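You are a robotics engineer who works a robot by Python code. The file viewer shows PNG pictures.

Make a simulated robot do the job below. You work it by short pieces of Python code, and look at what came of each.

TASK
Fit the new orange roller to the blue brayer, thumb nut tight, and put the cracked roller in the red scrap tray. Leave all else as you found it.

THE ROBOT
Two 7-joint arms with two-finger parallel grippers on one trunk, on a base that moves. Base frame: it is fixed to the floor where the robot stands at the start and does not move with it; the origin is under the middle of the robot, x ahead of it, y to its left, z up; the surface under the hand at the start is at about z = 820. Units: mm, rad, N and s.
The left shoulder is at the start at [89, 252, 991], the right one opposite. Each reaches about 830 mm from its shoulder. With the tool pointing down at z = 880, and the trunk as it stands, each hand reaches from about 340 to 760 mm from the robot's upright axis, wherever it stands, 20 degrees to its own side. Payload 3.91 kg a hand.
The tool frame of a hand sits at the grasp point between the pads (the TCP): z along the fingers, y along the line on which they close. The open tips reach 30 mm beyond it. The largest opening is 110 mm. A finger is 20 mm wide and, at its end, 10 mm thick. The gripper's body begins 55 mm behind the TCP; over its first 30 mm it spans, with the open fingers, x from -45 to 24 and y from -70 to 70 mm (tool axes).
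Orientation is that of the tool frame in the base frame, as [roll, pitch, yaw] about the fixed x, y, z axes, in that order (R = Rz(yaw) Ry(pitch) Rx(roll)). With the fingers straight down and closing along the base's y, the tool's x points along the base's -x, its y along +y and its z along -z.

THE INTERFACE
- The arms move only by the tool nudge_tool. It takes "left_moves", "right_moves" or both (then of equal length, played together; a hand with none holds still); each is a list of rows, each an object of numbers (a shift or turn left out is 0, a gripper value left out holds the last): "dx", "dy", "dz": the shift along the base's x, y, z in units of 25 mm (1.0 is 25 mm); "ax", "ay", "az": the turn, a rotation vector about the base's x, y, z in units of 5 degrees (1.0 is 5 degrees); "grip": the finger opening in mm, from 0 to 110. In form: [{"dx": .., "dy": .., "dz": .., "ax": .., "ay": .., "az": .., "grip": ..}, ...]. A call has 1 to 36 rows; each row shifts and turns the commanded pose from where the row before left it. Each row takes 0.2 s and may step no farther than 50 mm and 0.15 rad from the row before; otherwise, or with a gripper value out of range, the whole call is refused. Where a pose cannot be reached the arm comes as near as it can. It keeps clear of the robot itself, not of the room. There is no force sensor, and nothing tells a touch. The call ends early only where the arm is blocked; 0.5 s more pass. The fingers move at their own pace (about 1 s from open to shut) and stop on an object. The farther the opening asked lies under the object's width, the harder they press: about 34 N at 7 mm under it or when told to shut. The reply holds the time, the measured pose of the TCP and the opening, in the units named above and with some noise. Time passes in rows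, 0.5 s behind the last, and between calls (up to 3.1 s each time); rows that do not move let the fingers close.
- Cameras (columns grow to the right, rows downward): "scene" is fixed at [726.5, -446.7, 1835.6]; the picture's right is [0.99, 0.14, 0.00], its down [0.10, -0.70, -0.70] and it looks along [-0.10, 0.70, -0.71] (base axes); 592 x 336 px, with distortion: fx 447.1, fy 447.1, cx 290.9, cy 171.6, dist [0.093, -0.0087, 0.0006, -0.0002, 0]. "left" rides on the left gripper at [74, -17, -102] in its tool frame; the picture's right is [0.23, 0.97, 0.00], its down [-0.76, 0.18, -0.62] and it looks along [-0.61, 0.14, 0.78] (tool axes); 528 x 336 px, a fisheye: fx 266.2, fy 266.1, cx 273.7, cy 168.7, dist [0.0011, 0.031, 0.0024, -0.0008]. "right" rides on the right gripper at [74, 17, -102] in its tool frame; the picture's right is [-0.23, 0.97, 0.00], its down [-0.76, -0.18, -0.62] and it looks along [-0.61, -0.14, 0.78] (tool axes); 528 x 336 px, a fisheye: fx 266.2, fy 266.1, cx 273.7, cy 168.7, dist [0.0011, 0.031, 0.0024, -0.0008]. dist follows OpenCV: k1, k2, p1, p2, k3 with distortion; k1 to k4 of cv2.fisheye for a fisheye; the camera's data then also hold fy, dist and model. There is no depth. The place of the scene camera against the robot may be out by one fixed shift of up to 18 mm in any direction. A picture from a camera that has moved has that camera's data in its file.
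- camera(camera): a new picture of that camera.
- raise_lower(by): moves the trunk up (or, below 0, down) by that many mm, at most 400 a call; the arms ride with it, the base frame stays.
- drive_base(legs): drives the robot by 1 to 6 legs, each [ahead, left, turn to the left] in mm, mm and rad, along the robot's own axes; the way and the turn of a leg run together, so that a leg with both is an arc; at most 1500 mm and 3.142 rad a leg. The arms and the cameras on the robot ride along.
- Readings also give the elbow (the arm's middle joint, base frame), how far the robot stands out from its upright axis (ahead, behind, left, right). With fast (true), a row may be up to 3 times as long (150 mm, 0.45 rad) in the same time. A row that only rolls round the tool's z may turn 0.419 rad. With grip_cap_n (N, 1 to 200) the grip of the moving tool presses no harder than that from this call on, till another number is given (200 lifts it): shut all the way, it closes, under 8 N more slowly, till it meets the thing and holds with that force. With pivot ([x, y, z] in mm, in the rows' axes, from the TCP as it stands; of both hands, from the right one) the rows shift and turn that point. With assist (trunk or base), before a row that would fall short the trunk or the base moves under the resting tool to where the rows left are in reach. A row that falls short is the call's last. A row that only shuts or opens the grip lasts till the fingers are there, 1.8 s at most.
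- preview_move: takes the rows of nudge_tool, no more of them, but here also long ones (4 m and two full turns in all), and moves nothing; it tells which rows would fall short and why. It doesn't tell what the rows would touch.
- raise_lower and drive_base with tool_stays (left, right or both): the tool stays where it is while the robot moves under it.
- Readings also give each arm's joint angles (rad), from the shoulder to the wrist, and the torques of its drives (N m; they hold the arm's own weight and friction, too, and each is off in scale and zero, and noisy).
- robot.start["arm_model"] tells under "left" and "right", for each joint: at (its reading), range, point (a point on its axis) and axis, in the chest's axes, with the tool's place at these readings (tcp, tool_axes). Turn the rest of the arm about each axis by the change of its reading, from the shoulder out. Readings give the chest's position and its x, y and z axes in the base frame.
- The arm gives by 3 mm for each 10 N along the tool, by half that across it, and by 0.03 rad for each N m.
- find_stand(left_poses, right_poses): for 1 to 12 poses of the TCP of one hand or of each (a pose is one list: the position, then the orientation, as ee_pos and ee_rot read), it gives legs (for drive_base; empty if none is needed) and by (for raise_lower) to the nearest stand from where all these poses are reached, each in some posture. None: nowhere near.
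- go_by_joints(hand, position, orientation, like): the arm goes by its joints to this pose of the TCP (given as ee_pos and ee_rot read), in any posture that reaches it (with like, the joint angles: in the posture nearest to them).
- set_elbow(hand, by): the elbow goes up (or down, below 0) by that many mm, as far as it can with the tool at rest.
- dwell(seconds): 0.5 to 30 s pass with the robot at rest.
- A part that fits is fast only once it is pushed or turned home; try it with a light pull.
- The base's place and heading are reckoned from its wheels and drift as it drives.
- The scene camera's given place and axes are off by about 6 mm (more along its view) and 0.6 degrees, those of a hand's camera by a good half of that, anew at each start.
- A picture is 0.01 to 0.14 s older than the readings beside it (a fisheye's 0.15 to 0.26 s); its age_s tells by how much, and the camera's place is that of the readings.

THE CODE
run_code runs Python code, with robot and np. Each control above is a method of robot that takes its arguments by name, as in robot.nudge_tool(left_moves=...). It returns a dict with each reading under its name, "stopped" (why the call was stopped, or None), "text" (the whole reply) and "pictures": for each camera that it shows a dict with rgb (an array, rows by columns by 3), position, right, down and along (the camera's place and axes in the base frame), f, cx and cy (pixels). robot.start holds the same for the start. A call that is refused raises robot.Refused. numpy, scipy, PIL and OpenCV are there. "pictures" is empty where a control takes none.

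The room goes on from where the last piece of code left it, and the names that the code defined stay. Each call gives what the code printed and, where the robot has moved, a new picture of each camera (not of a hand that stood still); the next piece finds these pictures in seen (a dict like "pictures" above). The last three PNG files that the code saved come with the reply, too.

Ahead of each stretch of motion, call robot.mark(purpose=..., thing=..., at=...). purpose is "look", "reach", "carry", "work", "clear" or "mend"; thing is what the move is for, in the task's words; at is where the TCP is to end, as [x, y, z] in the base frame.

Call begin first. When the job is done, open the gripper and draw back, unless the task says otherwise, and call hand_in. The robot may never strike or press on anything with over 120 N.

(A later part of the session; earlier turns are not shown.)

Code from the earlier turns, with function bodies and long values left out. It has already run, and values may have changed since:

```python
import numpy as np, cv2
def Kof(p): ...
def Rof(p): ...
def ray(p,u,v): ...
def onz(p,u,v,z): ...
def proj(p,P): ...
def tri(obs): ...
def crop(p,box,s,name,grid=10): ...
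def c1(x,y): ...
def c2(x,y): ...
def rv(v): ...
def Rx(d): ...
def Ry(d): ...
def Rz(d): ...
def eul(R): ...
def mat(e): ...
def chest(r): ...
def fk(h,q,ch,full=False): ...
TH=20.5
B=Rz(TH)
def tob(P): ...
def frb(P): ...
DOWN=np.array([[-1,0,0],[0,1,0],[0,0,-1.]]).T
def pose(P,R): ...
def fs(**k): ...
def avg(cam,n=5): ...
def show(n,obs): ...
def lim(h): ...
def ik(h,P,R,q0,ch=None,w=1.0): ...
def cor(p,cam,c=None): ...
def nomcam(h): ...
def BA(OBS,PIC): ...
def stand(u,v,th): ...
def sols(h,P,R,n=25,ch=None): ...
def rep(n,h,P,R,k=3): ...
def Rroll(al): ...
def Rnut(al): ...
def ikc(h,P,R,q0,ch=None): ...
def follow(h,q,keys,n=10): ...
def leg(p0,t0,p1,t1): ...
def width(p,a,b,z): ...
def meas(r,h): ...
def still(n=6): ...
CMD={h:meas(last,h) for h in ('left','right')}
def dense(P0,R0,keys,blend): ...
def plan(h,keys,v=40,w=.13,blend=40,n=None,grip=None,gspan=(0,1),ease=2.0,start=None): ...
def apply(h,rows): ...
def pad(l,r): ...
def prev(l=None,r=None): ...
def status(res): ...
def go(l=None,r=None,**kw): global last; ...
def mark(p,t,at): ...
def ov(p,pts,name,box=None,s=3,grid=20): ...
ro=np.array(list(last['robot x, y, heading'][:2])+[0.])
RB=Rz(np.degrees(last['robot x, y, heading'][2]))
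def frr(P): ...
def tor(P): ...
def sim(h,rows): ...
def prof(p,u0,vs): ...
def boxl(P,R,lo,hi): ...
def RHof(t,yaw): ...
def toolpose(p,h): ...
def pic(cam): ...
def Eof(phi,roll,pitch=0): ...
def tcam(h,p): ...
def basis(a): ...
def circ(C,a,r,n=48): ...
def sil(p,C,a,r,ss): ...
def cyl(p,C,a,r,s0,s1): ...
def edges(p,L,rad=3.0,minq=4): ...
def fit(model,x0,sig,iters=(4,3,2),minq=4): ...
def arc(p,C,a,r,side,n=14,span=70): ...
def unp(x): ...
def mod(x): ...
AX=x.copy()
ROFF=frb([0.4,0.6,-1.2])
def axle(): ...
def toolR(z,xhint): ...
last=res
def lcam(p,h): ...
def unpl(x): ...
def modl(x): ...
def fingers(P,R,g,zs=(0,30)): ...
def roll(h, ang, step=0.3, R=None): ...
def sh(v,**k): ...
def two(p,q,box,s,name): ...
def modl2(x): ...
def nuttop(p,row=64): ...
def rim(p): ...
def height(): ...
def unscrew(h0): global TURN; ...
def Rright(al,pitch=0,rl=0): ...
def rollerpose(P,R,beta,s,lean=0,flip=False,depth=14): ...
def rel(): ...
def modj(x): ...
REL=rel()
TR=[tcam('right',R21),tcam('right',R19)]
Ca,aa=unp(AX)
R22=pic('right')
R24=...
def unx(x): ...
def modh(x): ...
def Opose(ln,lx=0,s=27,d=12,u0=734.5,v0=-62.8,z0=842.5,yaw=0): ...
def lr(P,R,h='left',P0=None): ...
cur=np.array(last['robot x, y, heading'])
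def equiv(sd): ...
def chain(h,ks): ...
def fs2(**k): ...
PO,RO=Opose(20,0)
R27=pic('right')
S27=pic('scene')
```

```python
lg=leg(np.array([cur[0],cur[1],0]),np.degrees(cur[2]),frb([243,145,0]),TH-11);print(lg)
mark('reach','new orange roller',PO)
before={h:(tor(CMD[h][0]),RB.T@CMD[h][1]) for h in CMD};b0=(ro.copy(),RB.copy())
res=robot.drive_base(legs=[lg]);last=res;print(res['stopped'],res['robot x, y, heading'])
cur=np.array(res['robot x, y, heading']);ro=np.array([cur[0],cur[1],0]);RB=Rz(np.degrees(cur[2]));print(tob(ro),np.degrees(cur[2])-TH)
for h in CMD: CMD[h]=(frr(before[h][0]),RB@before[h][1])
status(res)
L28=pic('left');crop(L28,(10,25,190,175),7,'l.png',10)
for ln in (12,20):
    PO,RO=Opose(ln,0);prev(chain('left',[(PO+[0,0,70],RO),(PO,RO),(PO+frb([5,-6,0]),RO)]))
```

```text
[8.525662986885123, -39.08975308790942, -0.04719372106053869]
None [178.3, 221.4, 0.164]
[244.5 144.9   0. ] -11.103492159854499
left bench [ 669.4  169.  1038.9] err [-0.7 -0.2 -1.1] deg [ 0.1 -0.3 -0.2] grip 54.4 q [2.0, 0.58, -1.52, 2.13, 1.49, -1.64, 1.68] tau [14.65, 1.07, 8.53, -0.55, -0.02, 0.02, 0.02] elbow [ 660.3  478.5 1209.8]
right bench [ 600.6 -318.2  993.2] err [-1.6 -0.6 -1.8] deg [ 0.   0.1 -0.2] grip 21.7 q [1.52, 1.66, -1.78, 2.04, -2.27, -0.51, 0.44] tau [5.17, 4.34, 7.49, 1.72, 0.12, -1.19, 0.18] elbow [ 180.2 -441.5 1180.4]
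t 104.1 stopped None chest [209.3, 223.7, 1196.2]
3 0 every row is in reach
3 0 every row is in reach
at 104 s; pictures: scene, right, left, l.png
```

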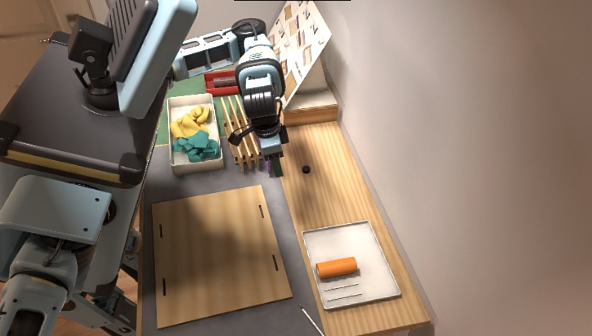

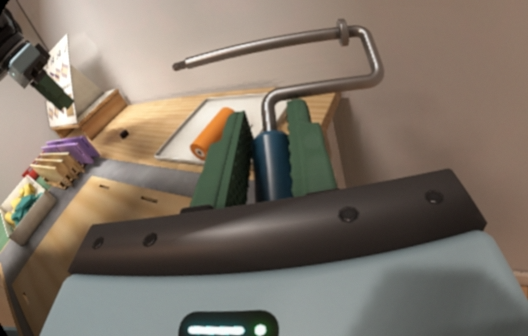

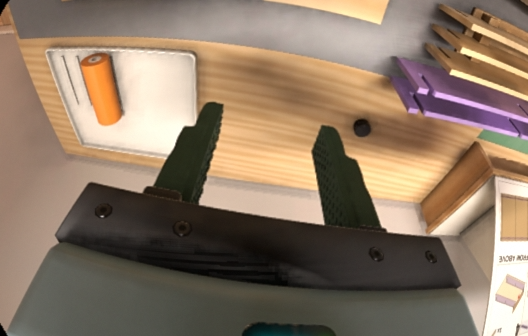

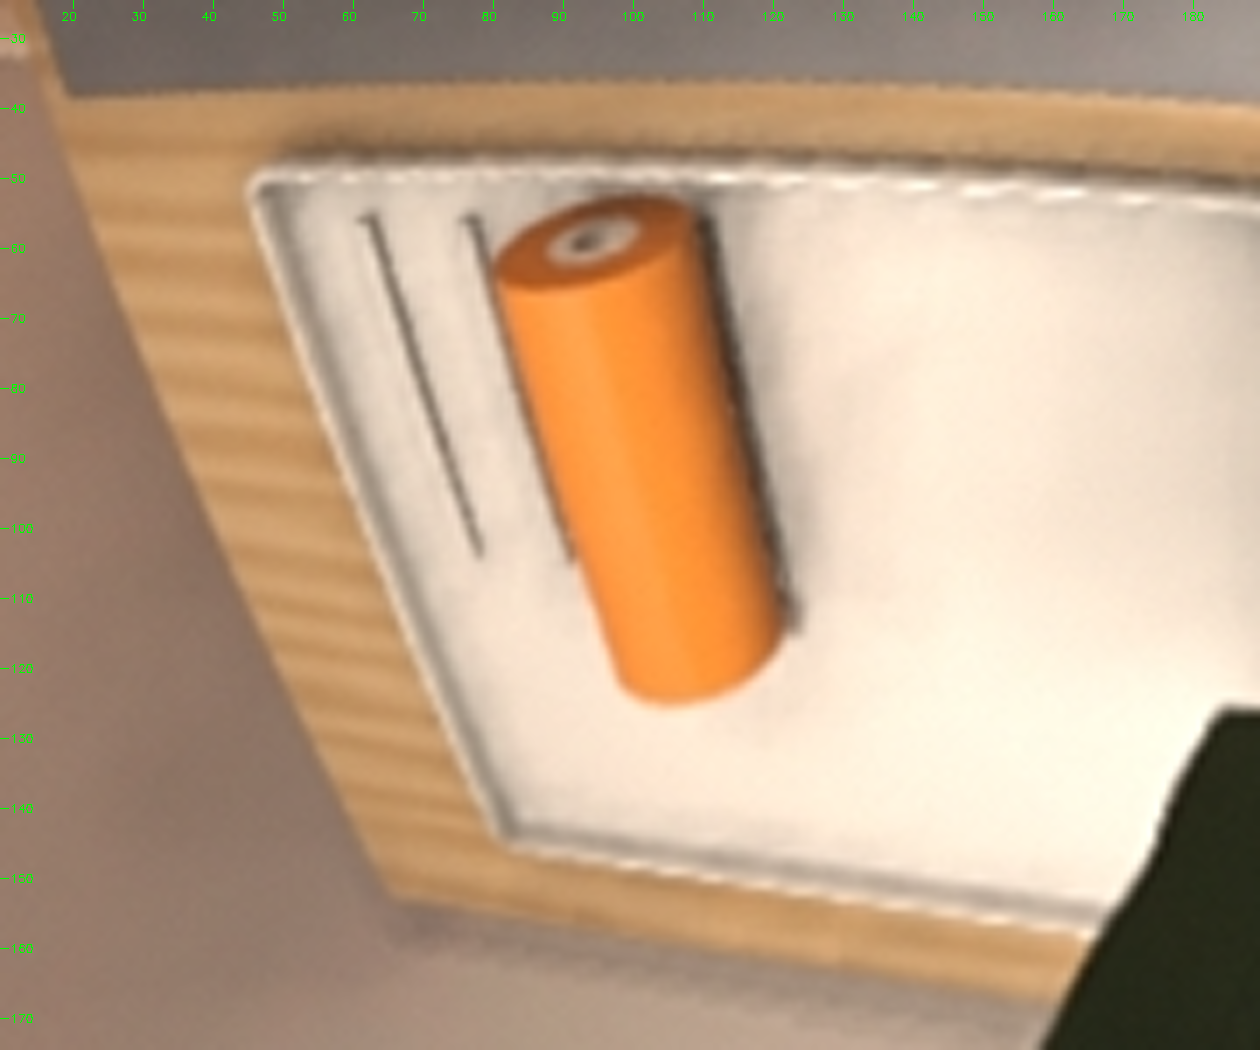

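```python
q=cor(L28,'left');X=onz(q,93.8,59,842.5);print(tob(X));print('nut',tob(onz(q,362.5,128.5,828)))
u0,v0=tob(X)[:2]
PO,RO=Opose(15,0,s=32,u0=(u0+734.5)/2,v0=(v0-62.8)/2)
pre=PO-RO[:,2]*48
lrows=plan('left',[(pre+frb([-8,25,45]),RO),(pre,RO)],v=36,blend=50,ease=2.5)
t=prev(lrows)
if 'every row' in t:
    mark('reach','new orange roller',PO);res=go(lrows);L29=pic('left');tl=tcam('left',L29)
    def unx(x):
        a=np.array([np.cos(x[4]/100),x[3]/100,np.sin(x[4]/100)]);return np.array(x[:3]),a/np.linalg.norm(a)
    def modo(x):
        C,a=unx(x);p=tl
        return [(p,L) for L in sil(p,C,a,20,np.linspace(-SL,-3,14))]+[(p,arc(p,C,a,20,1)),(p,arc(p,C,a,20,-1)),(p,arc(p,C,a,9,1,10,85)),(p,arc(p,C,a,9,-1,10,85))]+([(p,arc(p,C-100*a,a,20,1))] if SL>90 else [])
    SL=96;x=fit(modo,[32*.966,0,60-32*.259,0,-26.2],np.array([4,4,4,4,2]),iters=(9,4,2));print(x.round(2).tolist())
    C,a=unx(x);ov(tl,cyl(tl,C,a,20,-100,0)+[circ(C,a,9),circ(C,a,4)],'l.png',(190,10,360,220),5,10)
    PL,RL=CMD['left'];print(tob(PL+RL@C),(B.T@RL@a).round(3).tolist())
```

```text
[732.4 -62.2 842.5]
nut [793.7 320.9 828. ]
11 0 every row is in reach
left bench [749.6 -60.4 898.7] err [-0.3  2.1 -1.8] deg [ 0.4 -0.2 -0.1] grip 54.4 q [1.78, -0.17, -1.69, 1.09, 1.21, -1.4, 1.51] tau [18.53, 0.02, 7.77, 0.67, -0.2, 0.15, 0.11] elbow [ 637.6  236.3 1133.3]
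right bench [ 600.7 -317.7  993.6] err [-1.5 -0.1 -1.4] deg [-0.   0.  -0.2] grip 21.7 q [1.52, 1.66, -1.78, 2.04, -2.27, -0.51, 0.44] tau [4.85, 4.54, 7.21, 1.82, 0.17, -1.11, 0.17] elbow [ 178.2 -442.6 1182. ]
t 106.8 stopped None chest [210.1, 223.6, 1195.1]
n 91 med 0.22 sd [0.17, 0.11, 0.44, 0.17, 0.27]
[29.78, 0.88, 49.12, -1.0, -26.54]
[733.9 -61.6 845.3] [-1.0, -0.01, 0.004]
at 107 s; pictures: scene, left, l.png
```

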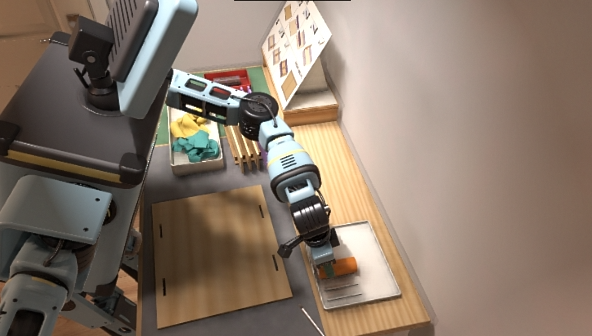

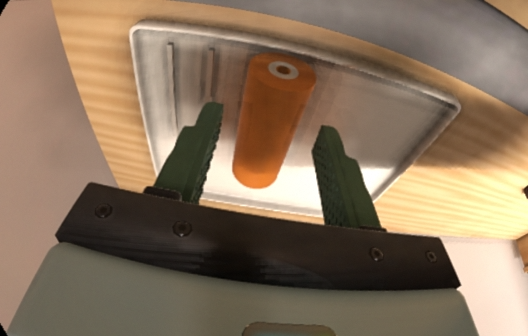

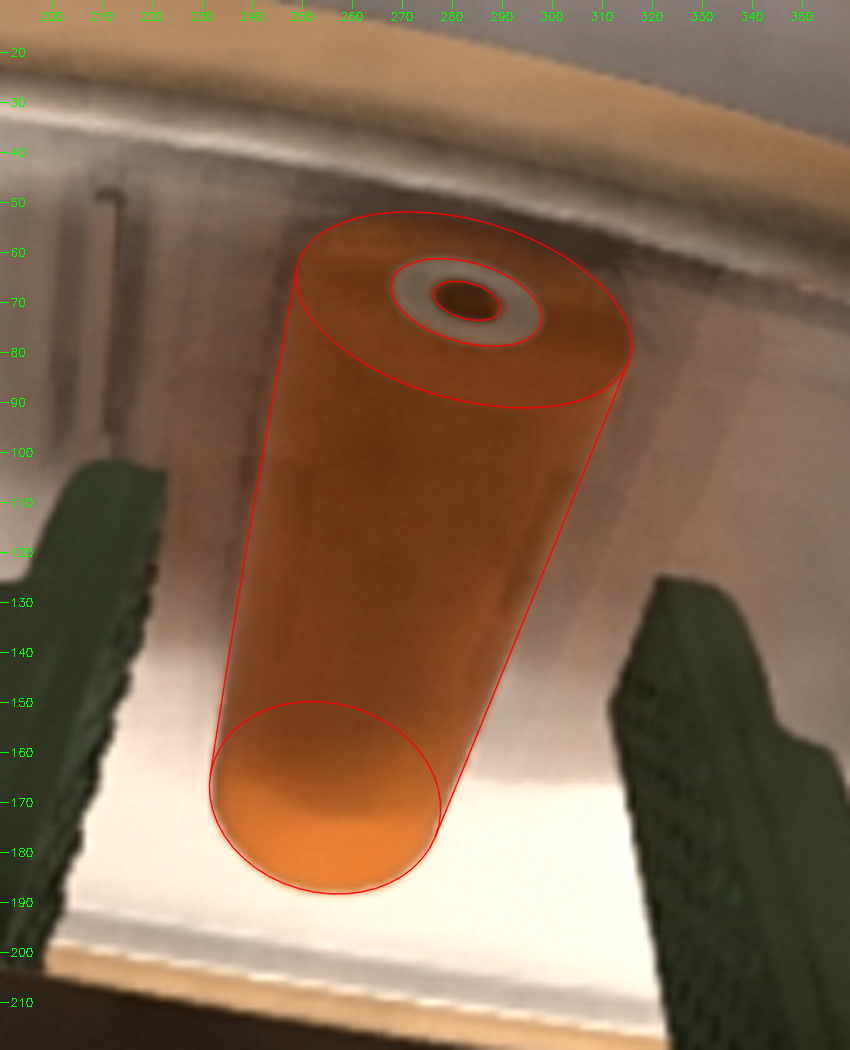

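```python
PL,RL=CMD['left'];Cw=PL+RL@C+np.array([0,0,-.8]);ao=RL@a
RO=B@Rz(0.5)@Ry(-15)@DOWN;PO=Cw-ao*32-RO[:,2]*12.5
mark('reach','new orange roller',PO)
res=go(plan('left',[(PO,RO)],v=15,ease=2.5,grip=50)+[{'grip':0.},{'dx':0.}]);L30=pic('left')
mark('carry','new orange roller',PO+[0,0,60])
res=go(plan('left',[(PO+frb([-4,4,45]),RO)],v=18,ease=1.5));L31=pic('left');SL=40
for p in (L30,L31):
    tl=tcam('left',p);x=fit(modo,[32*.966,0,12.5-32*.259,0,-26.2],np.array([3,1,3,1,2]),iters=(6,3,2));print(x.round(2).tolist())
C,a=unx(x);NEWH=x.copy();ov(tl,cyl(tl,C,a,20,-100,0)+[circ(C,a,9),circ(C,a,4)],'l.png',(190,30,360,220),5,10);
```

```text
left bench [761.  -59.1 856.8] err [-1.6  2.2  0.3] deg [ 0.1 -0.  -0.1] grip 39.4 q [1.7, -0.19, -1.71, 0.97, 1.16, -1.32, 1.46] tau [17.75, -1.63, 6.56, 0.46, -0.15, 0.19, 0.06] elbow [ 629.7  227.7 1108. ]
right bench [ 600.7 -317.7  993.6] err [-1.5 -0.1 -1.4] deg [-0.   0.1 -0.1] grip 21.7 q [1.52, 1.66, -1.78, 2.04, -2.27, -0.51, 0.44] tau [5.12, 4.44, 6.97, 1.54, 0.16, -1.08, 0.15] elbow [ 178.2 -442.6 1182. ]
t 109.2 stopped None chest [210.2, 223.6, 1195.1]
left bench [757.4 -55.1 900.6] err [-1.3  2.2 -0.9] deg [ 0.1 -0.  -0.1] grip 39.4 q [1.78, -0.15, -1.68, 1.08, 1.21, -1.4, 1.49] tau [18.42, -0.11, 7.63, 0.39, -0.28, 0.14, 0.11] elbow [ 642.1  240.2 1136.7]
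right bench [ 600.8 -317.7  993.4] err [-1.4 -0.1 -1.6] deg [0.  0.2 0. ] grip 21.7 q [1.52, 1.66, -1.78, 2.04, -2.27, -0.51, 0.44] tau [5.34, 5.54, 7.2, 1.51, 0.17, -1.06, 0.2] elbow [ 178.5 -441.2 1183.5]
t 110.7 stopped None chest [209.9, 223.7, 1196.0]
n 74 med 0.11 sd [0.12, 0.07, 0.26, 0.32, 0.4]
[30.65, -0.14, 4.1, -0.41, -25.96]
n 79 med 0.1 sd [0.1, 0.06, 0.22, 0.27, 0.34]
[30.47, -0.07, 4.46, -0.01, -26.36]
at 111 s; pictures: scene, left, l.png
```

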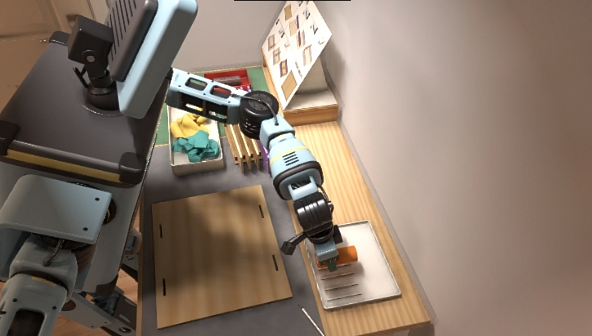

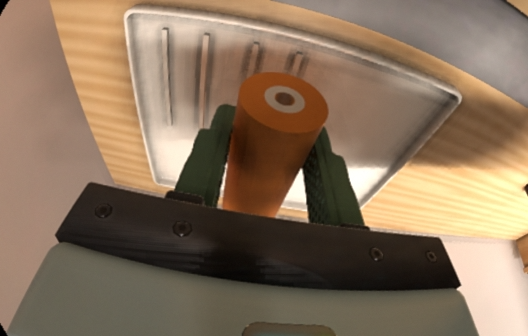

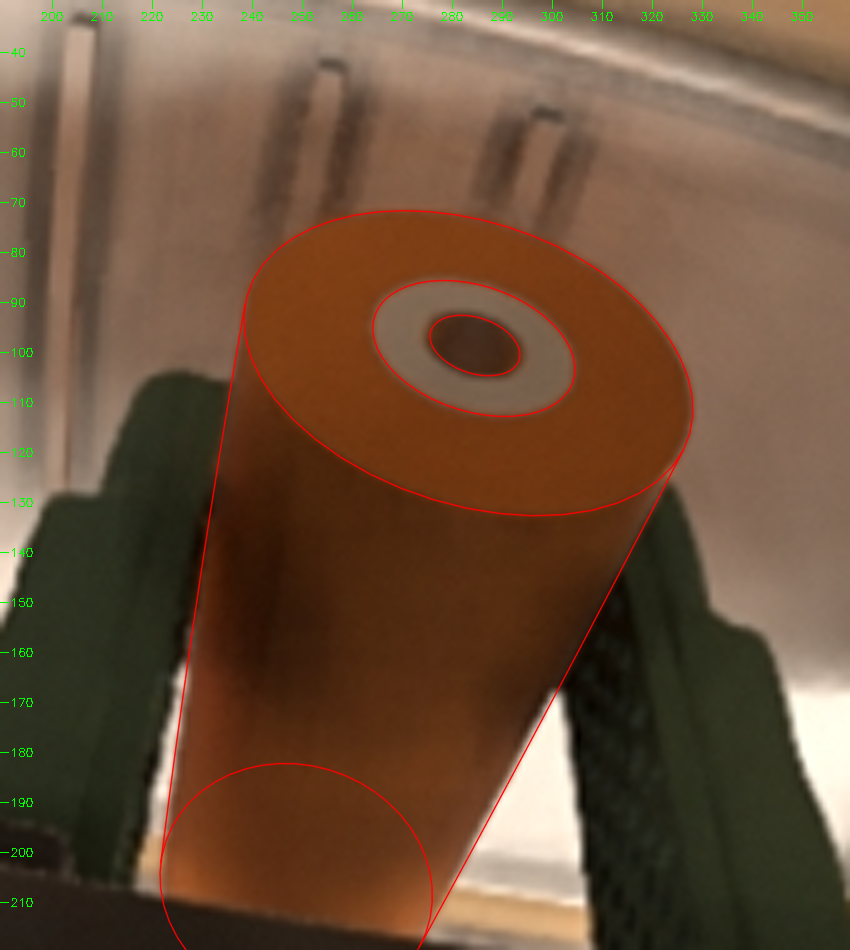

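```python
CHR=chest(last)
PR4=frr([430,-40,975]);RR4=Rright(72,-5,5)
def inspose(P,R,s,beta=70):
    Ch,ah=unx(NEWH);C=P+ROFF+R@Ca;a=R@aa;w=R@np.array([np.sin(np.radians(beta)),0,np.cos(np.radians(beta))])
    Wd=toolR(-a,w);Td=toolR(ah,np.array([0,0,-1.]));Rl=Wd@Td.T
    return C+a*s-Rl@Ch,Rl
PI,RI=inspose(PR4,RR4,24);PI2,_=inspose(PR4,RR4,55)
PL,RL=CMD['left'];print(tor(PL),tor(PI),RB.T@RI)
keys=[(frr([480,10,1000]),RB@Rz(-35)@Ry(-8)@DOWN),(frr([390,100,1045]),RB@Rz(-125)@DOWN),(PI2,RI),(PI,RI)]
lrows=plan('left',keys,v=30,w=.145,blend=40,ease=2)
rrows=[{'dx':0.}]*7+plan('right',[(PR4,RR4)],n=len(lrows)-9,ease=3)
follow('left',last['left_joint angles'],[('k',)+k for k in keys]+[('home',)+inspose(PR4,RR4,-100)])
WIRE=np.array([Ca+aa*s for s in range(-118,11,8)]+[Ca+aa*s+[-22,0,-30] for s in range(-118,-50,8)]+[[74,17,-102],[0,0,20],[0,50,-70],[0,-50,-70]],float)
Ch,ah=unx(NEWH);LP=np.array([Ch-ah*s for s in range(0,101,10)]+[[74,-17,-102],[0,50,-70],[0,-50,-70],[0,0,-190],[0,0,-130]],float)
sl=sim('left',lrows);sr=sim('right',rrows+[{}]*3)
print([int(np.linalg.norm((a[0]+LP@a[1].T)[:,None]-(b[0]+WIRE@b[1].T)[None],axis=2).min()) for a,b in zip(sl,sr)])
t=prev(lrows);t=prev(None,rrows)
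```

```text
[543.4 -99.5 901.5] [ 363.3   63.4 1024.4] [[ 0.8 -0.2 -0.5]
 [-0.4 -0.9 -0.3]
 [-0.3  0.4 -0.8]]
   k [ 650.2  309.6 1000. ] [1.94, 0.31, -1.58, 1.71, 1.47, -1.47, 0.79] err 0.0 dq 0.10 elbow [ 496.6  601.1 1190. ]
   k [ 546.7  383.7 1045. ] [2.05, 0.57, -1.54, 2.09, 1.69, -1.6, -0.66] err 0.0 dq 0.15 elbow [ 451.5  677.  1221.6]
   k [ 496.   348.3 1027.9] [1.76, 0.62, -1.36, 2.01, 2.02, -1.53, -2.1] err 0.0 dq 0.15 elbow [ 440.7  687.9 1142.6]
   k [ 526.4  343.3 1024.4] [1.78, 0.56, -1.39, 1.89, 2.02, -1.54, -2.17] err 0.0 dq 0.01 elbow [ 452.4  674.  1146.5]
   home [ 648.   323.1 1010.6] [1.82, 0.29, -1.44, 1.29, 2.01, -1.66, -2.47] err 0.0 dq 0.07 elbow [ 497.5  594.  1154.5]
[175, 180, 192, 209, 230, 253, 277, 276, 264, 249, 231, 216, 202, 192, 184, 178, 175, 174, 164, 155, 147, 134, 115, 92, 69, 51, 43, 41, 21, 13]
30 0 every row is in reach
0 28 every row is in reach
at 111 s; pictures: scene
```

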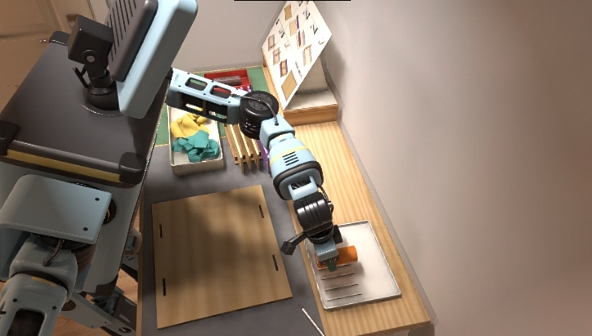

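```python
mark('carry','new orange roller',PI);res=go(lrows,rrows+[{'dx':0.}]*2)
L32=pic('left');R32=pic('right')
tl=tcam('left',L32);tr_=tcam('right',R32);t,Rr=rel();Cl=t+Rr@Ca;al=Rr@aa
ov(tl,cyl(tl,Ch,ah,20,-100,0)+[circ(Ch,ah,4)]+cyl(tl,Cl,al,3.5,-35,0)+cyl(tl,Cl,al,3,0,10),'l.png',(220,0,360,150),7,10)
Cr=Rr.T@(Ch-t);ar=Rr.T@ah
ov(tr_,cyl(tr_,Cr,ar,20,-100,0)+[circ(Cr,ar,4)]+cyl(tr_,Ca,aa,3.5,-100,0)+cyl(tr_,Ca,aa,3,0,10),'r.png',(70,10,260,140),7,10);
```

```text
left bench [ 614.8  138.5 1020.8] err [ 1.5  1.3 -3.6] deg [-0.4  0.3  0.1] grip 39.4 q [1.73, 0.56, -1.33, 1.89, 1.99, -1.58, -2.15] tau [16.3, 1.88, 9.26, 1.18, 0.62, 0.41, 0.04] elbow [ 659.9  471.5 1128. ]
right bench [655.8  23.7 973.6] err [-3.   0.8 -1.4] deg [-0.1  0.1 -0.4] grip 21.7 q [1.48, 0.89, -1.68, 2.08, -1.92, -0.16, -0.05] tau [13.09, 1.97, 7.64, 3.77, -0.04, -1.11, 0.18] elbow [ 403.3 -386.5 1081.8]
t 117.1 stopped None chest [209.1, 223.9, 1195.4]
at 117 s; pictures: scene, right, left, l.png, r.png
```

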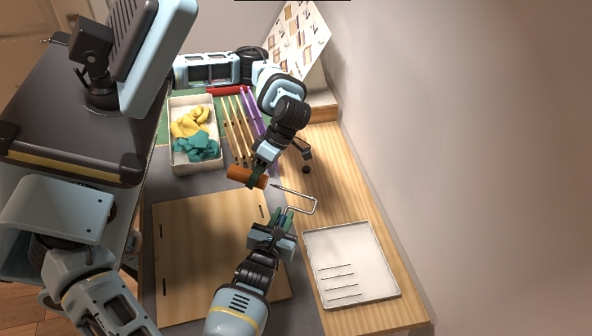

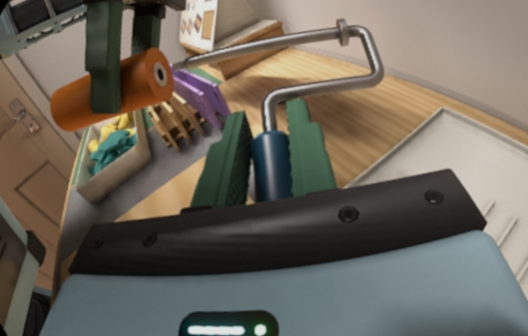

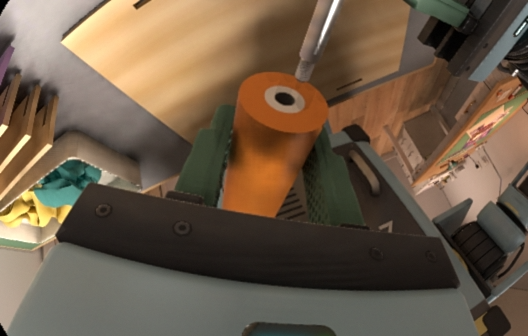

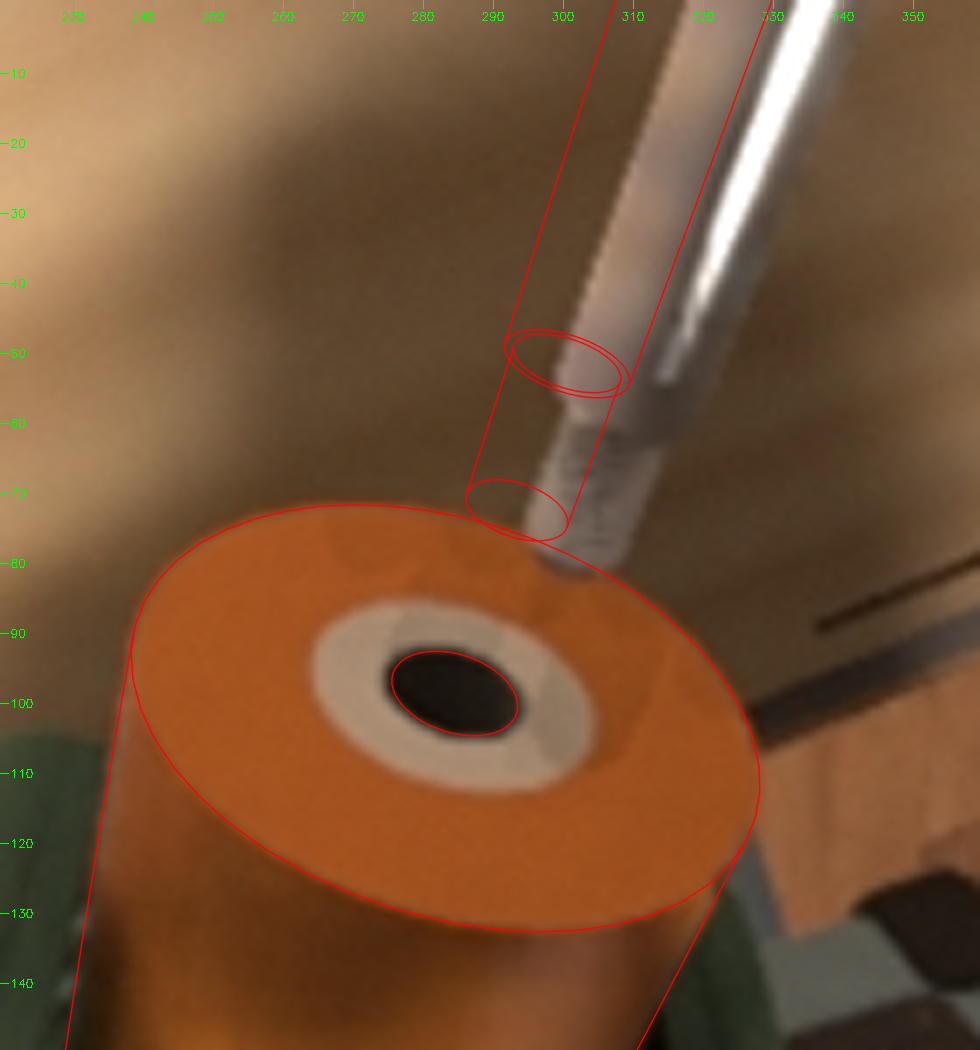

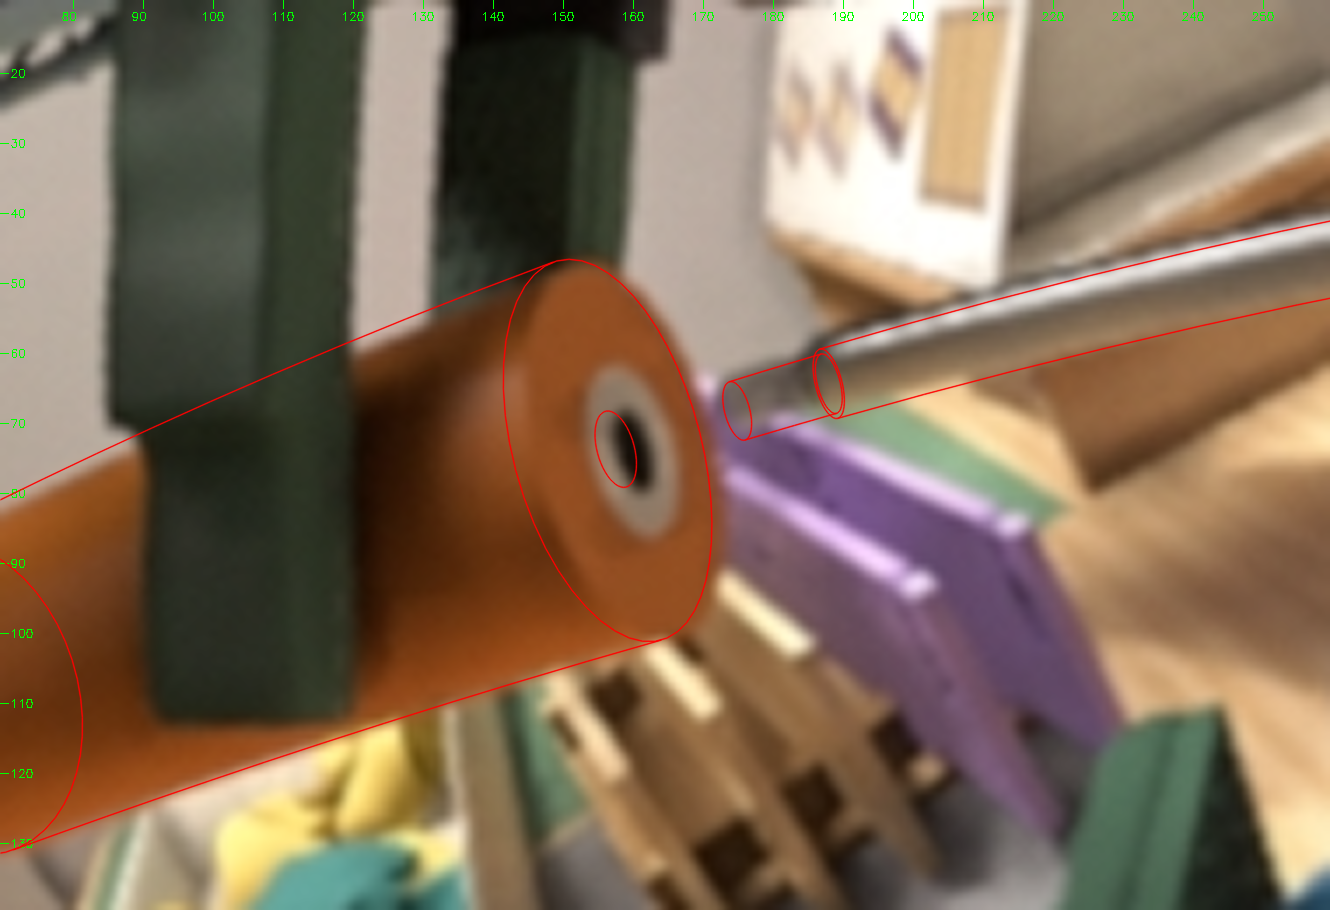

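```python
# bare axle in the right hand's frame
def moda(x):
    C,a=unp(x);o=[]
    for p in TR: o+=[(p,L) for L in sil(p,C,a,x[5],np.linspace(-95,-3,24))]
    return o
TR=[tcam('right',p) for p in (R24,R27,R32)]
xa=fit(moda,list(AX[:5])+[3.7],np.array([1,.01,.5,1,.5,.5]),iters=(2.5,2,1.5));print(xa.round(2).tolist(),AX[:5].round(2).tolist())
Cb,ab=unp(xa);RAX=xa[5]
def relx(x): return REL[0]+x[:3],rv(x[3:6]/100)@REL[1]
def modi(x):
    t,Rr=REL;Rd=rv(x[3:6]/100);tip=t+Rr@(Cb+ab*10)
    Rr=Rd@Rr;t=tip+x[:3]-Rr@(Cb+ab*10)
    Cl=t+Rr@Cb;al=Rr@ab;Cr=Rr.T@(Ch-t);ar=Rr.T@ah
    o=[(tl,L) for L in sil(tl,Cl,al,x[6],np.linspace(-30,-1,14))]+[(tl,L) for L in sil(tl,Cl,al,2.95,np.linspace(3,8,4))]
    o+=[(tr_,L) for L in sil(tr_,Cr,ar,20,np.r_[np.linspace(-96,-55,10),np.linspace(-14,-3,4)])]+[(tr_,arc(tr_,Cr,ar,9,s,10,85)) for s in(1,-1)]+[(tr_,arc(tr_,Cr,ar,4.2,s,8,85)) for s in(1,-1)]+[(tr_,arc(tr_,Cr,ar,20,-1,12,80))]
    global GEO;GEO=(Cl,al,Cr,ar);return o
def align(L,R,x0,it=(4,2.5,1.5)):
    global tl,tr_,REL
    tl=tcam('left',L);tr_=tcam('right',R);REL=rel()
    x=fit(modi,list(x0)+[RAX],np.array([3,3,3,1.5,1.5,1.5,.2]),iters=it,minq=3);modi(x);Cl,al,Cr,ar=GEO
    d=Cl+al*10-Ch;gap=d@ah;lat=d-ah*gap;print('x',x.round(2).tolist(),'gap %.2f'%gap,'lat',lat.round(2).tolist(),'tilt deg',np.degrees(np.cross(ah,-al)).round(2).tolist())
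    ov(tl,cyl(tl,Ch,ah,20,-100,0)+[circ(Ch,ah,4.2)]+cyl(tl,Cl,al,x[6],-35,1)+cyl(tl,Cl,al,3,1,10),'l.png',(240,0,360,130),7,10)
    ov(tr_,cyl(tr_,Cr,ar,20,-100,0)+[circ(Cr,ar,4.2)]+cyl(tr_,Cb,ab,RAX,-100,1)+cyl(tr_,Cb,ab,3,1,10),'r.png',(45,20,235,145),7,10)
    return x,gap,lat,np.cross(ah,-al)
x,gap,lat,tilt=align(L32,R32,[-1.5,4,0,0,0,0])
```

```text
n 118 med 0.12 sd [0.13, 0.01, 0.5, 0.17, 0.5, 0.04]
[36.14, -48.12, 67.97, 2.58, 0.42, 3.33] [35.77, -48.12, 67.95, 2.55, 0.43]
n 104 med 0.17 sd [0.13, 0.09, 0.12, 1.45, 0.25, 0.56, 0.04]
x [-0.14, 3.63, -0.23, 0.01, -0.12, 0.08, 4.1] gap 13.91 lat [-0.16, 3.74, -0.6] tilt deg [0.01, -0.09, 0.04]
at 117 s; pictures: l.png, r.png
```

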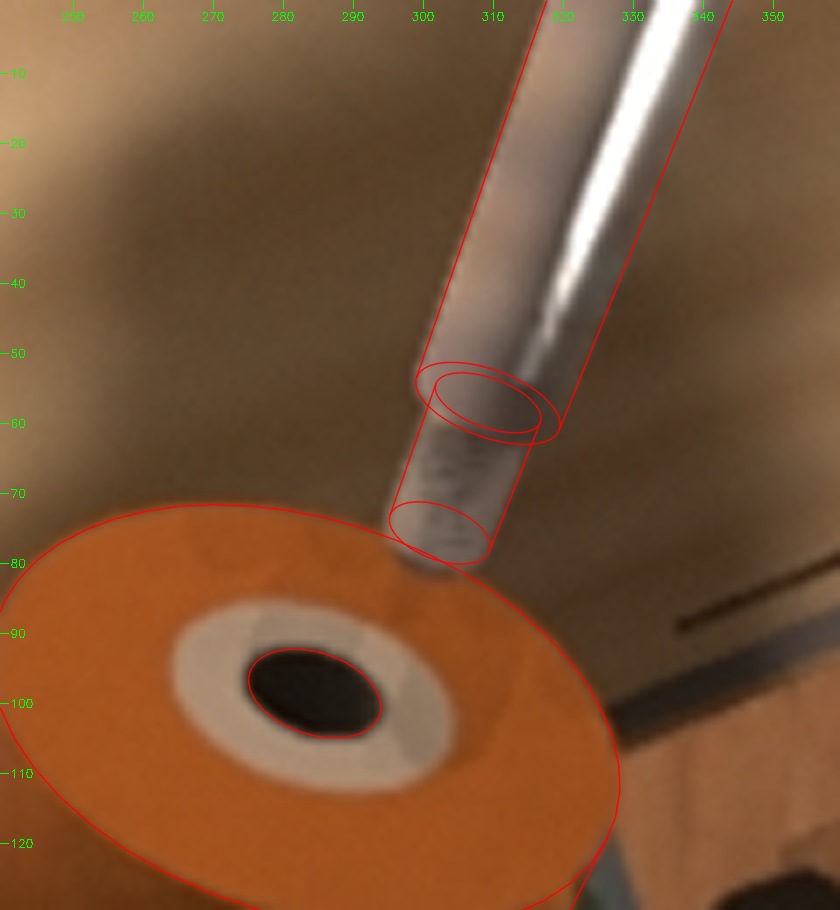

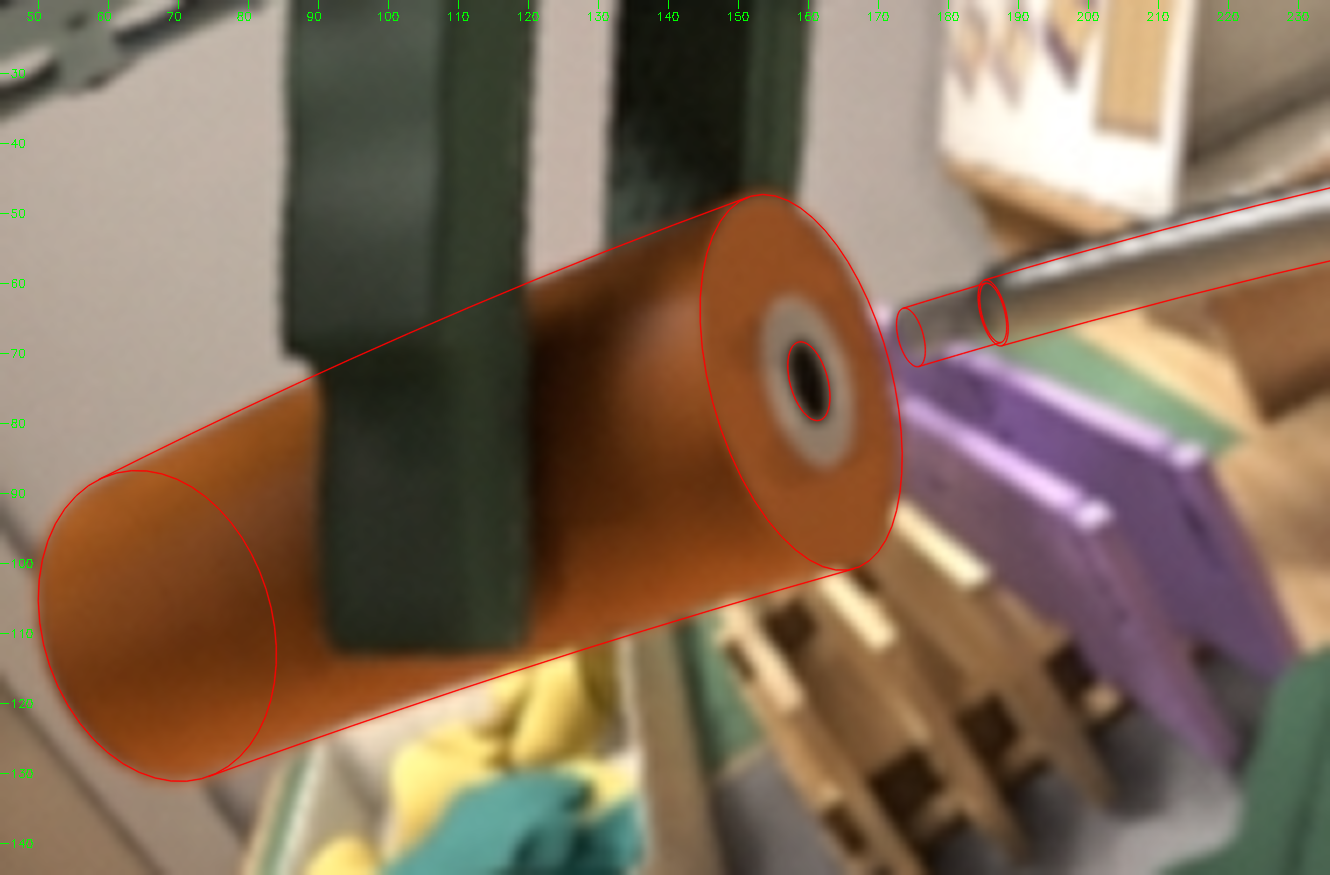

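```python
PL,RL=CMD['left'];ain=RL@ah
P1=PL+RL@lat+ain*(gap-3.5)
mark('carry','new orange roller',P1+ain*113.5)
res=go([sh(RL@lat*.7+ain*3),sh(RL@lat*.3+ain*4.5),sh(ain*(gap-11)),{'dx':0.}])
L33=pic('left');R33=pic('right');RAX=4.0
x,gap,lat,tilt=align(L33,R33,x[:6],(3,2,1.5))
```

```text
left bench [ 620.5  130.1 1023.4] err [-0.4  1.  -2. ] deg [-0.2  0.2  0.1] grip 39.4 q [1.73, 0.53, -1.32, 1.85, 1.99, -1.59, -2.16] tau [16.51, 1.48, 9.26, 1.02, 0.63, 0.28, -0.02] elbow [ 660.   465.  1131.2]
right bench [656.   23.5 973.5] err [-2.8  0.6 -1.5] deg [-0.1  0.1 -0.4] grip 21.7 q [1.48, 0.89, -1.68, 2.08, -1.92, -0.16, -0.05] tau [13.44, 0.94, 7.76, 4.02, -0.09, -1.06, 0.21] elbow [ 402.8 -389.3 1084.4]
t 118.0 stopped None chest [209.2, 223.8, 1195.4]
n 115 med 0.17 sd [0.1, 0.08, 0.09, 1.51, 0.25, 0.49, 0.03]
x [0.49, 3.39, -0.15, 0.18, -0.25, 0.93, 4.11] gap 4.10 lat [0.06, -0.24, 0.23] tilt deg [0.14, -0.16, 0.51]
at 118 s; pictures: scene, left, l.png, r.png
```

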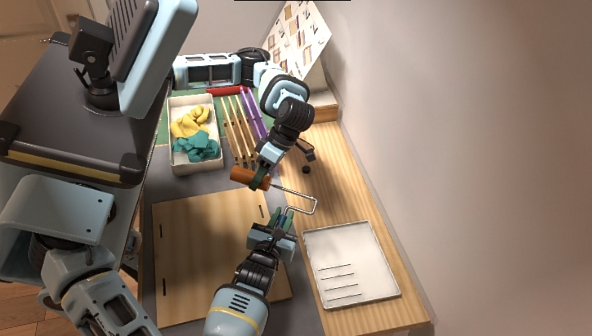

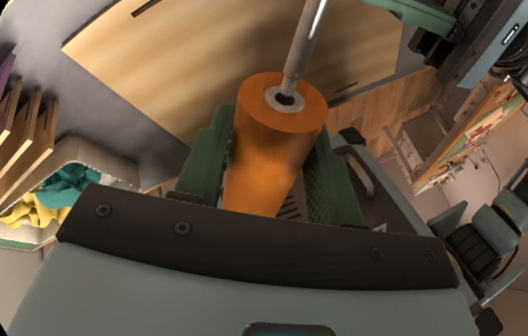

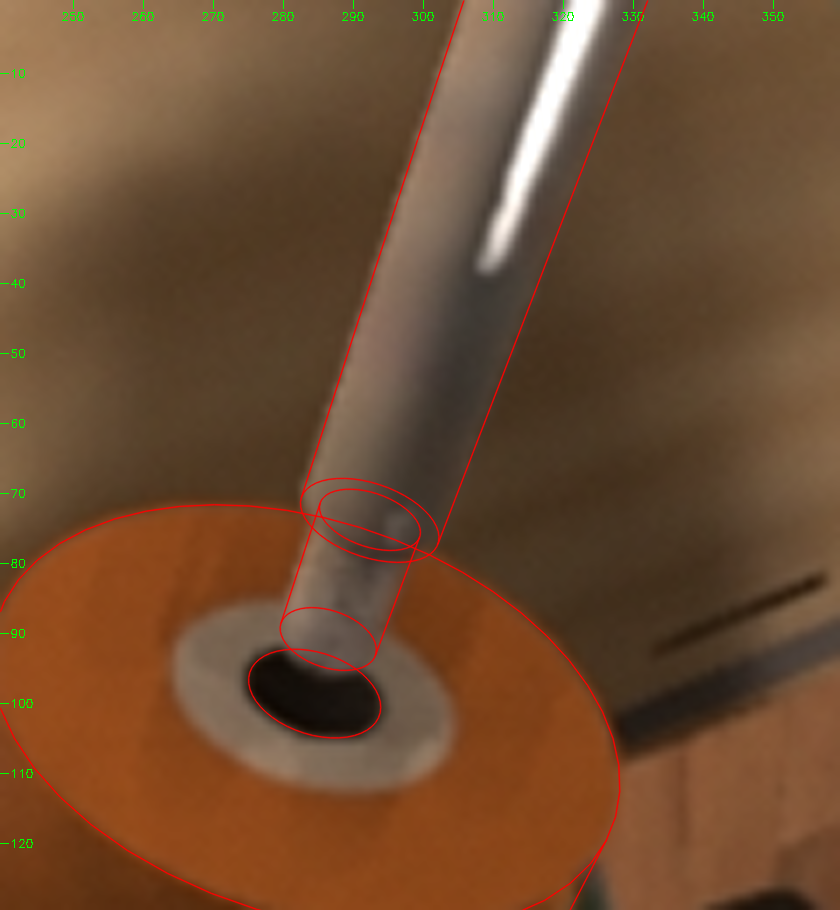

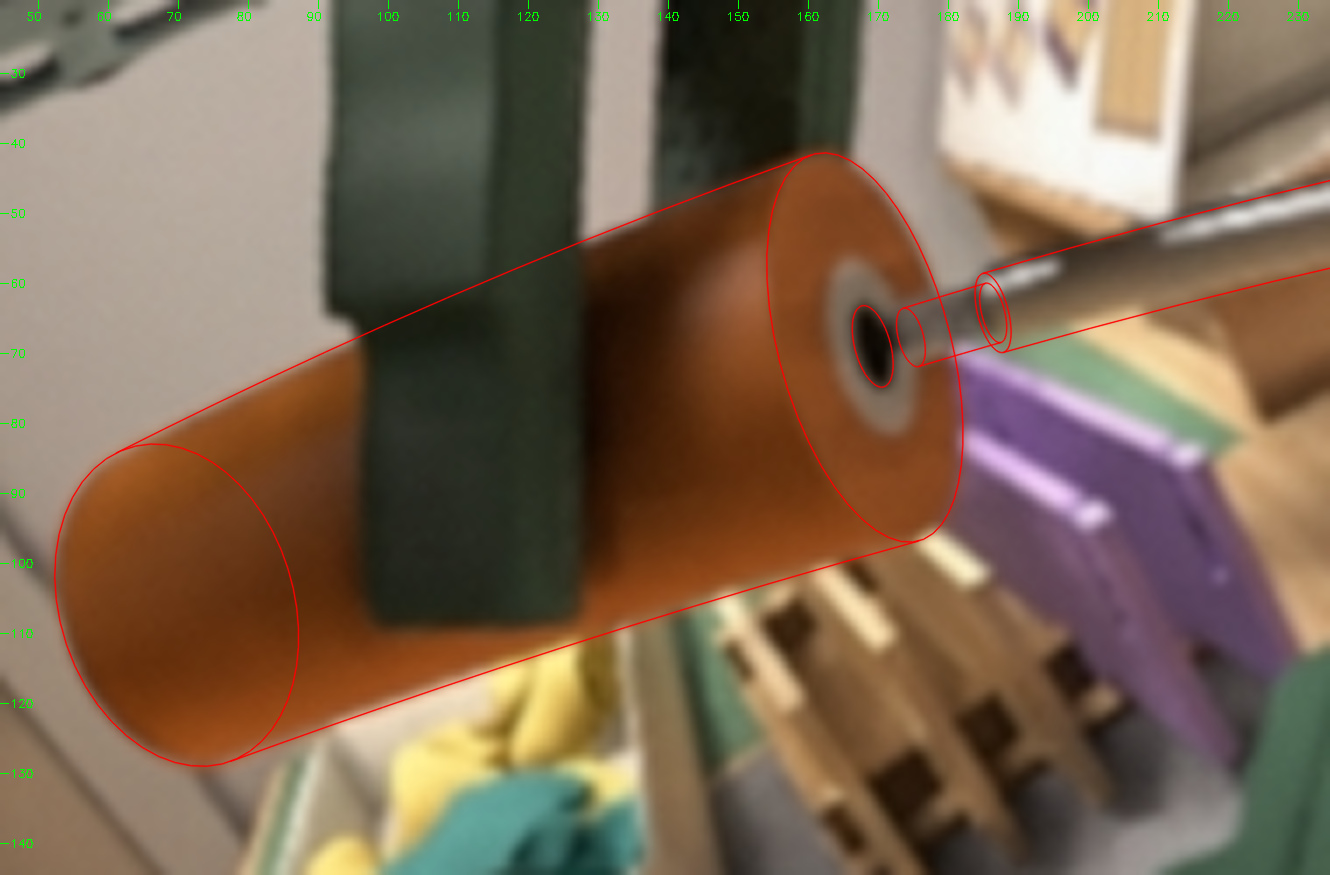

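```python
mark('work','new orange roller',CMD['left'][0]+ain*114)
res=go([sh(RL@lat*.7+ain*3),sh(ain*4),sh(ain*4),sh(ain*3.5),sh(ain*2.5),{'dx':0.}])
L34=pic('left');R34=pic('right')
def modr(x):
    C,a=unp(x);a=-a
    return [(tr_,L) for L in sil(tr_,C,a,20,np.r_[np.linspace(-96,-55,10),np.linspace(-14,-3,4)])]+[(tr_,arc(tr_,C,a,9,s,10,60)) for s in(1,)]+[(tr_,arc(tr_,C,a,20,1,12,80))]
def depth(R,s0):
    global tr_
    tr_=tcam('right',R);x=fit(modr,list(Cb+ab*s0)+list(xa[3:5]),np.array([1,4,.4,2,1]),iters=(6,3,1.5));C,a=unp(x);d=C-Cb;print('face at s=%.2f'%(d@ab),'lat',(d-ab*(d@ab)).round(2).tolist(),x[3:].round(2).tolist());return d@ab
s=depth(R34,-3)
two(L33,L34,(240,0,360,130),6,'l.png');two(R33,R34,(120,0,400,140),3,'r.png')
```

```text
left bench [ 636.2  122.7 1021.3] err [ 0.6  1.8 -2. ] deg [-0.2  0.2  0.1] grip 39.4 q [1.73, 0.5, -1.32, 1.78, 1.98, -1.61, -2.2] tau [17.44, 1.09, 9.26, 0.94, 0.65, 0.31, 0.01] elbow [ 662.7  452.3 1131.5]
right bench [655.9  23.5 973.5] err [-2.9  0.6 -1.5] deg [-0.1  0.1 -0.4] grip 21.7 q [1.48, 0.89, -1.68, 2.08, -1.92, -0.16, -0.05] tau [12.57, 1.1, 7.63, 3.78, -0.07, -1.13, 0.14] elbow [ 402.8 -389.3 1084.4]
t 119.3 stopped None chest [209.2, 223.8, 1195.4]
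n 51 med 0.12 sd [0.21, 0.43, 0.84, 0.26, 0.84]
face at s=-1.68 lat [0.21, 0.02, 2.51] [2.12, 0.33]
at 119 s; pictures: scene, left, l.png, r.png
```

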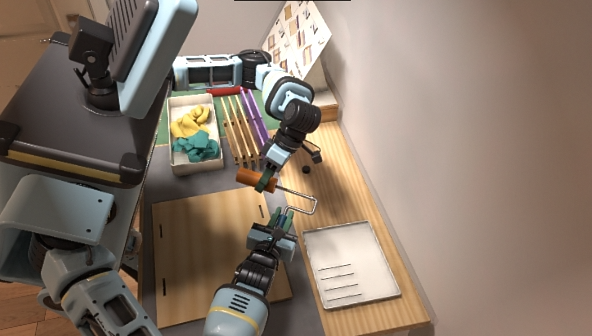

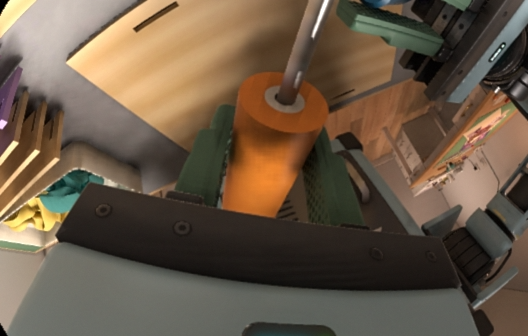

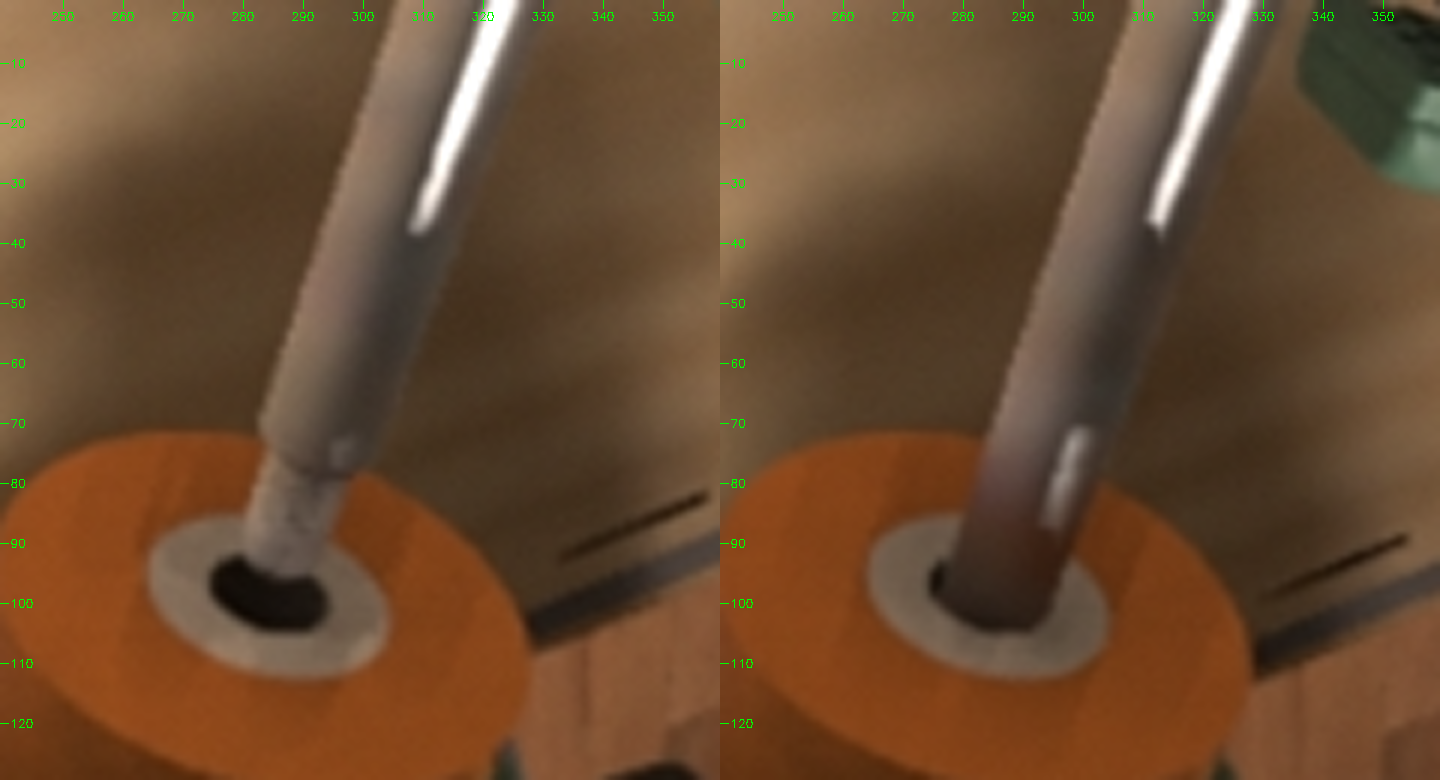

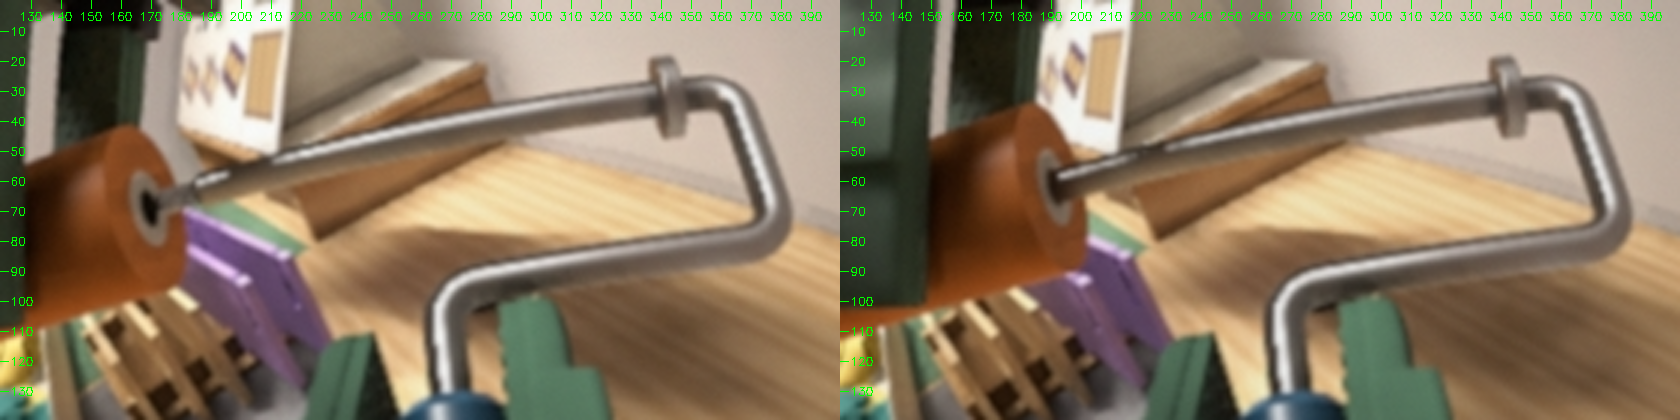

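```python
PL,RL=CMD['left'];ain2=RL@(ah+np.array([0,.007,0]));ain2/=np.linalg.norm(ain2)
res=go(plan('left',[(PL+ain2*93+RL[:,1]*.2,RL)],v=13,ease=2.5))
L35=pic('left');R35=pic('right')
two(R22,R35,(140,0,400,140),3,'r.png');crop(L35,(220,0,380,140),6,'l.png',10);
```

```text
left bench [ 716.    75.6 1010.6] err [ 0.7  1.6 -2.7] deg [-0.2  0.3 -0. ] grip 39.4 q [1.78, 0.29, -1.36, 1.31, 1.96, -1.69, -2.44] tau [19.85, 0.41, 9.04, 1.36, 0.63, 0.36, 0.06] elbow [ 671.2  382.3 1142.8]
right bench [656.   23.5 973.5] err [-2.8  0.6 -1.5] deg [-0.1  0.1 -0.4] grip 21.7 q [1.48, 0.89, -1.68, 2.08, -1.93, -0.17, -0.05] tau [12.56, 1.26, 7.76, 3.83, -0.02, -1.19, 0.11] elbow [ 402.2 -389.  1083.4]
t 121.6 stopped None chest [209.0, 223.8, 1195.8]
at 122 s; pictures: scene, left, r.png, l.png
```

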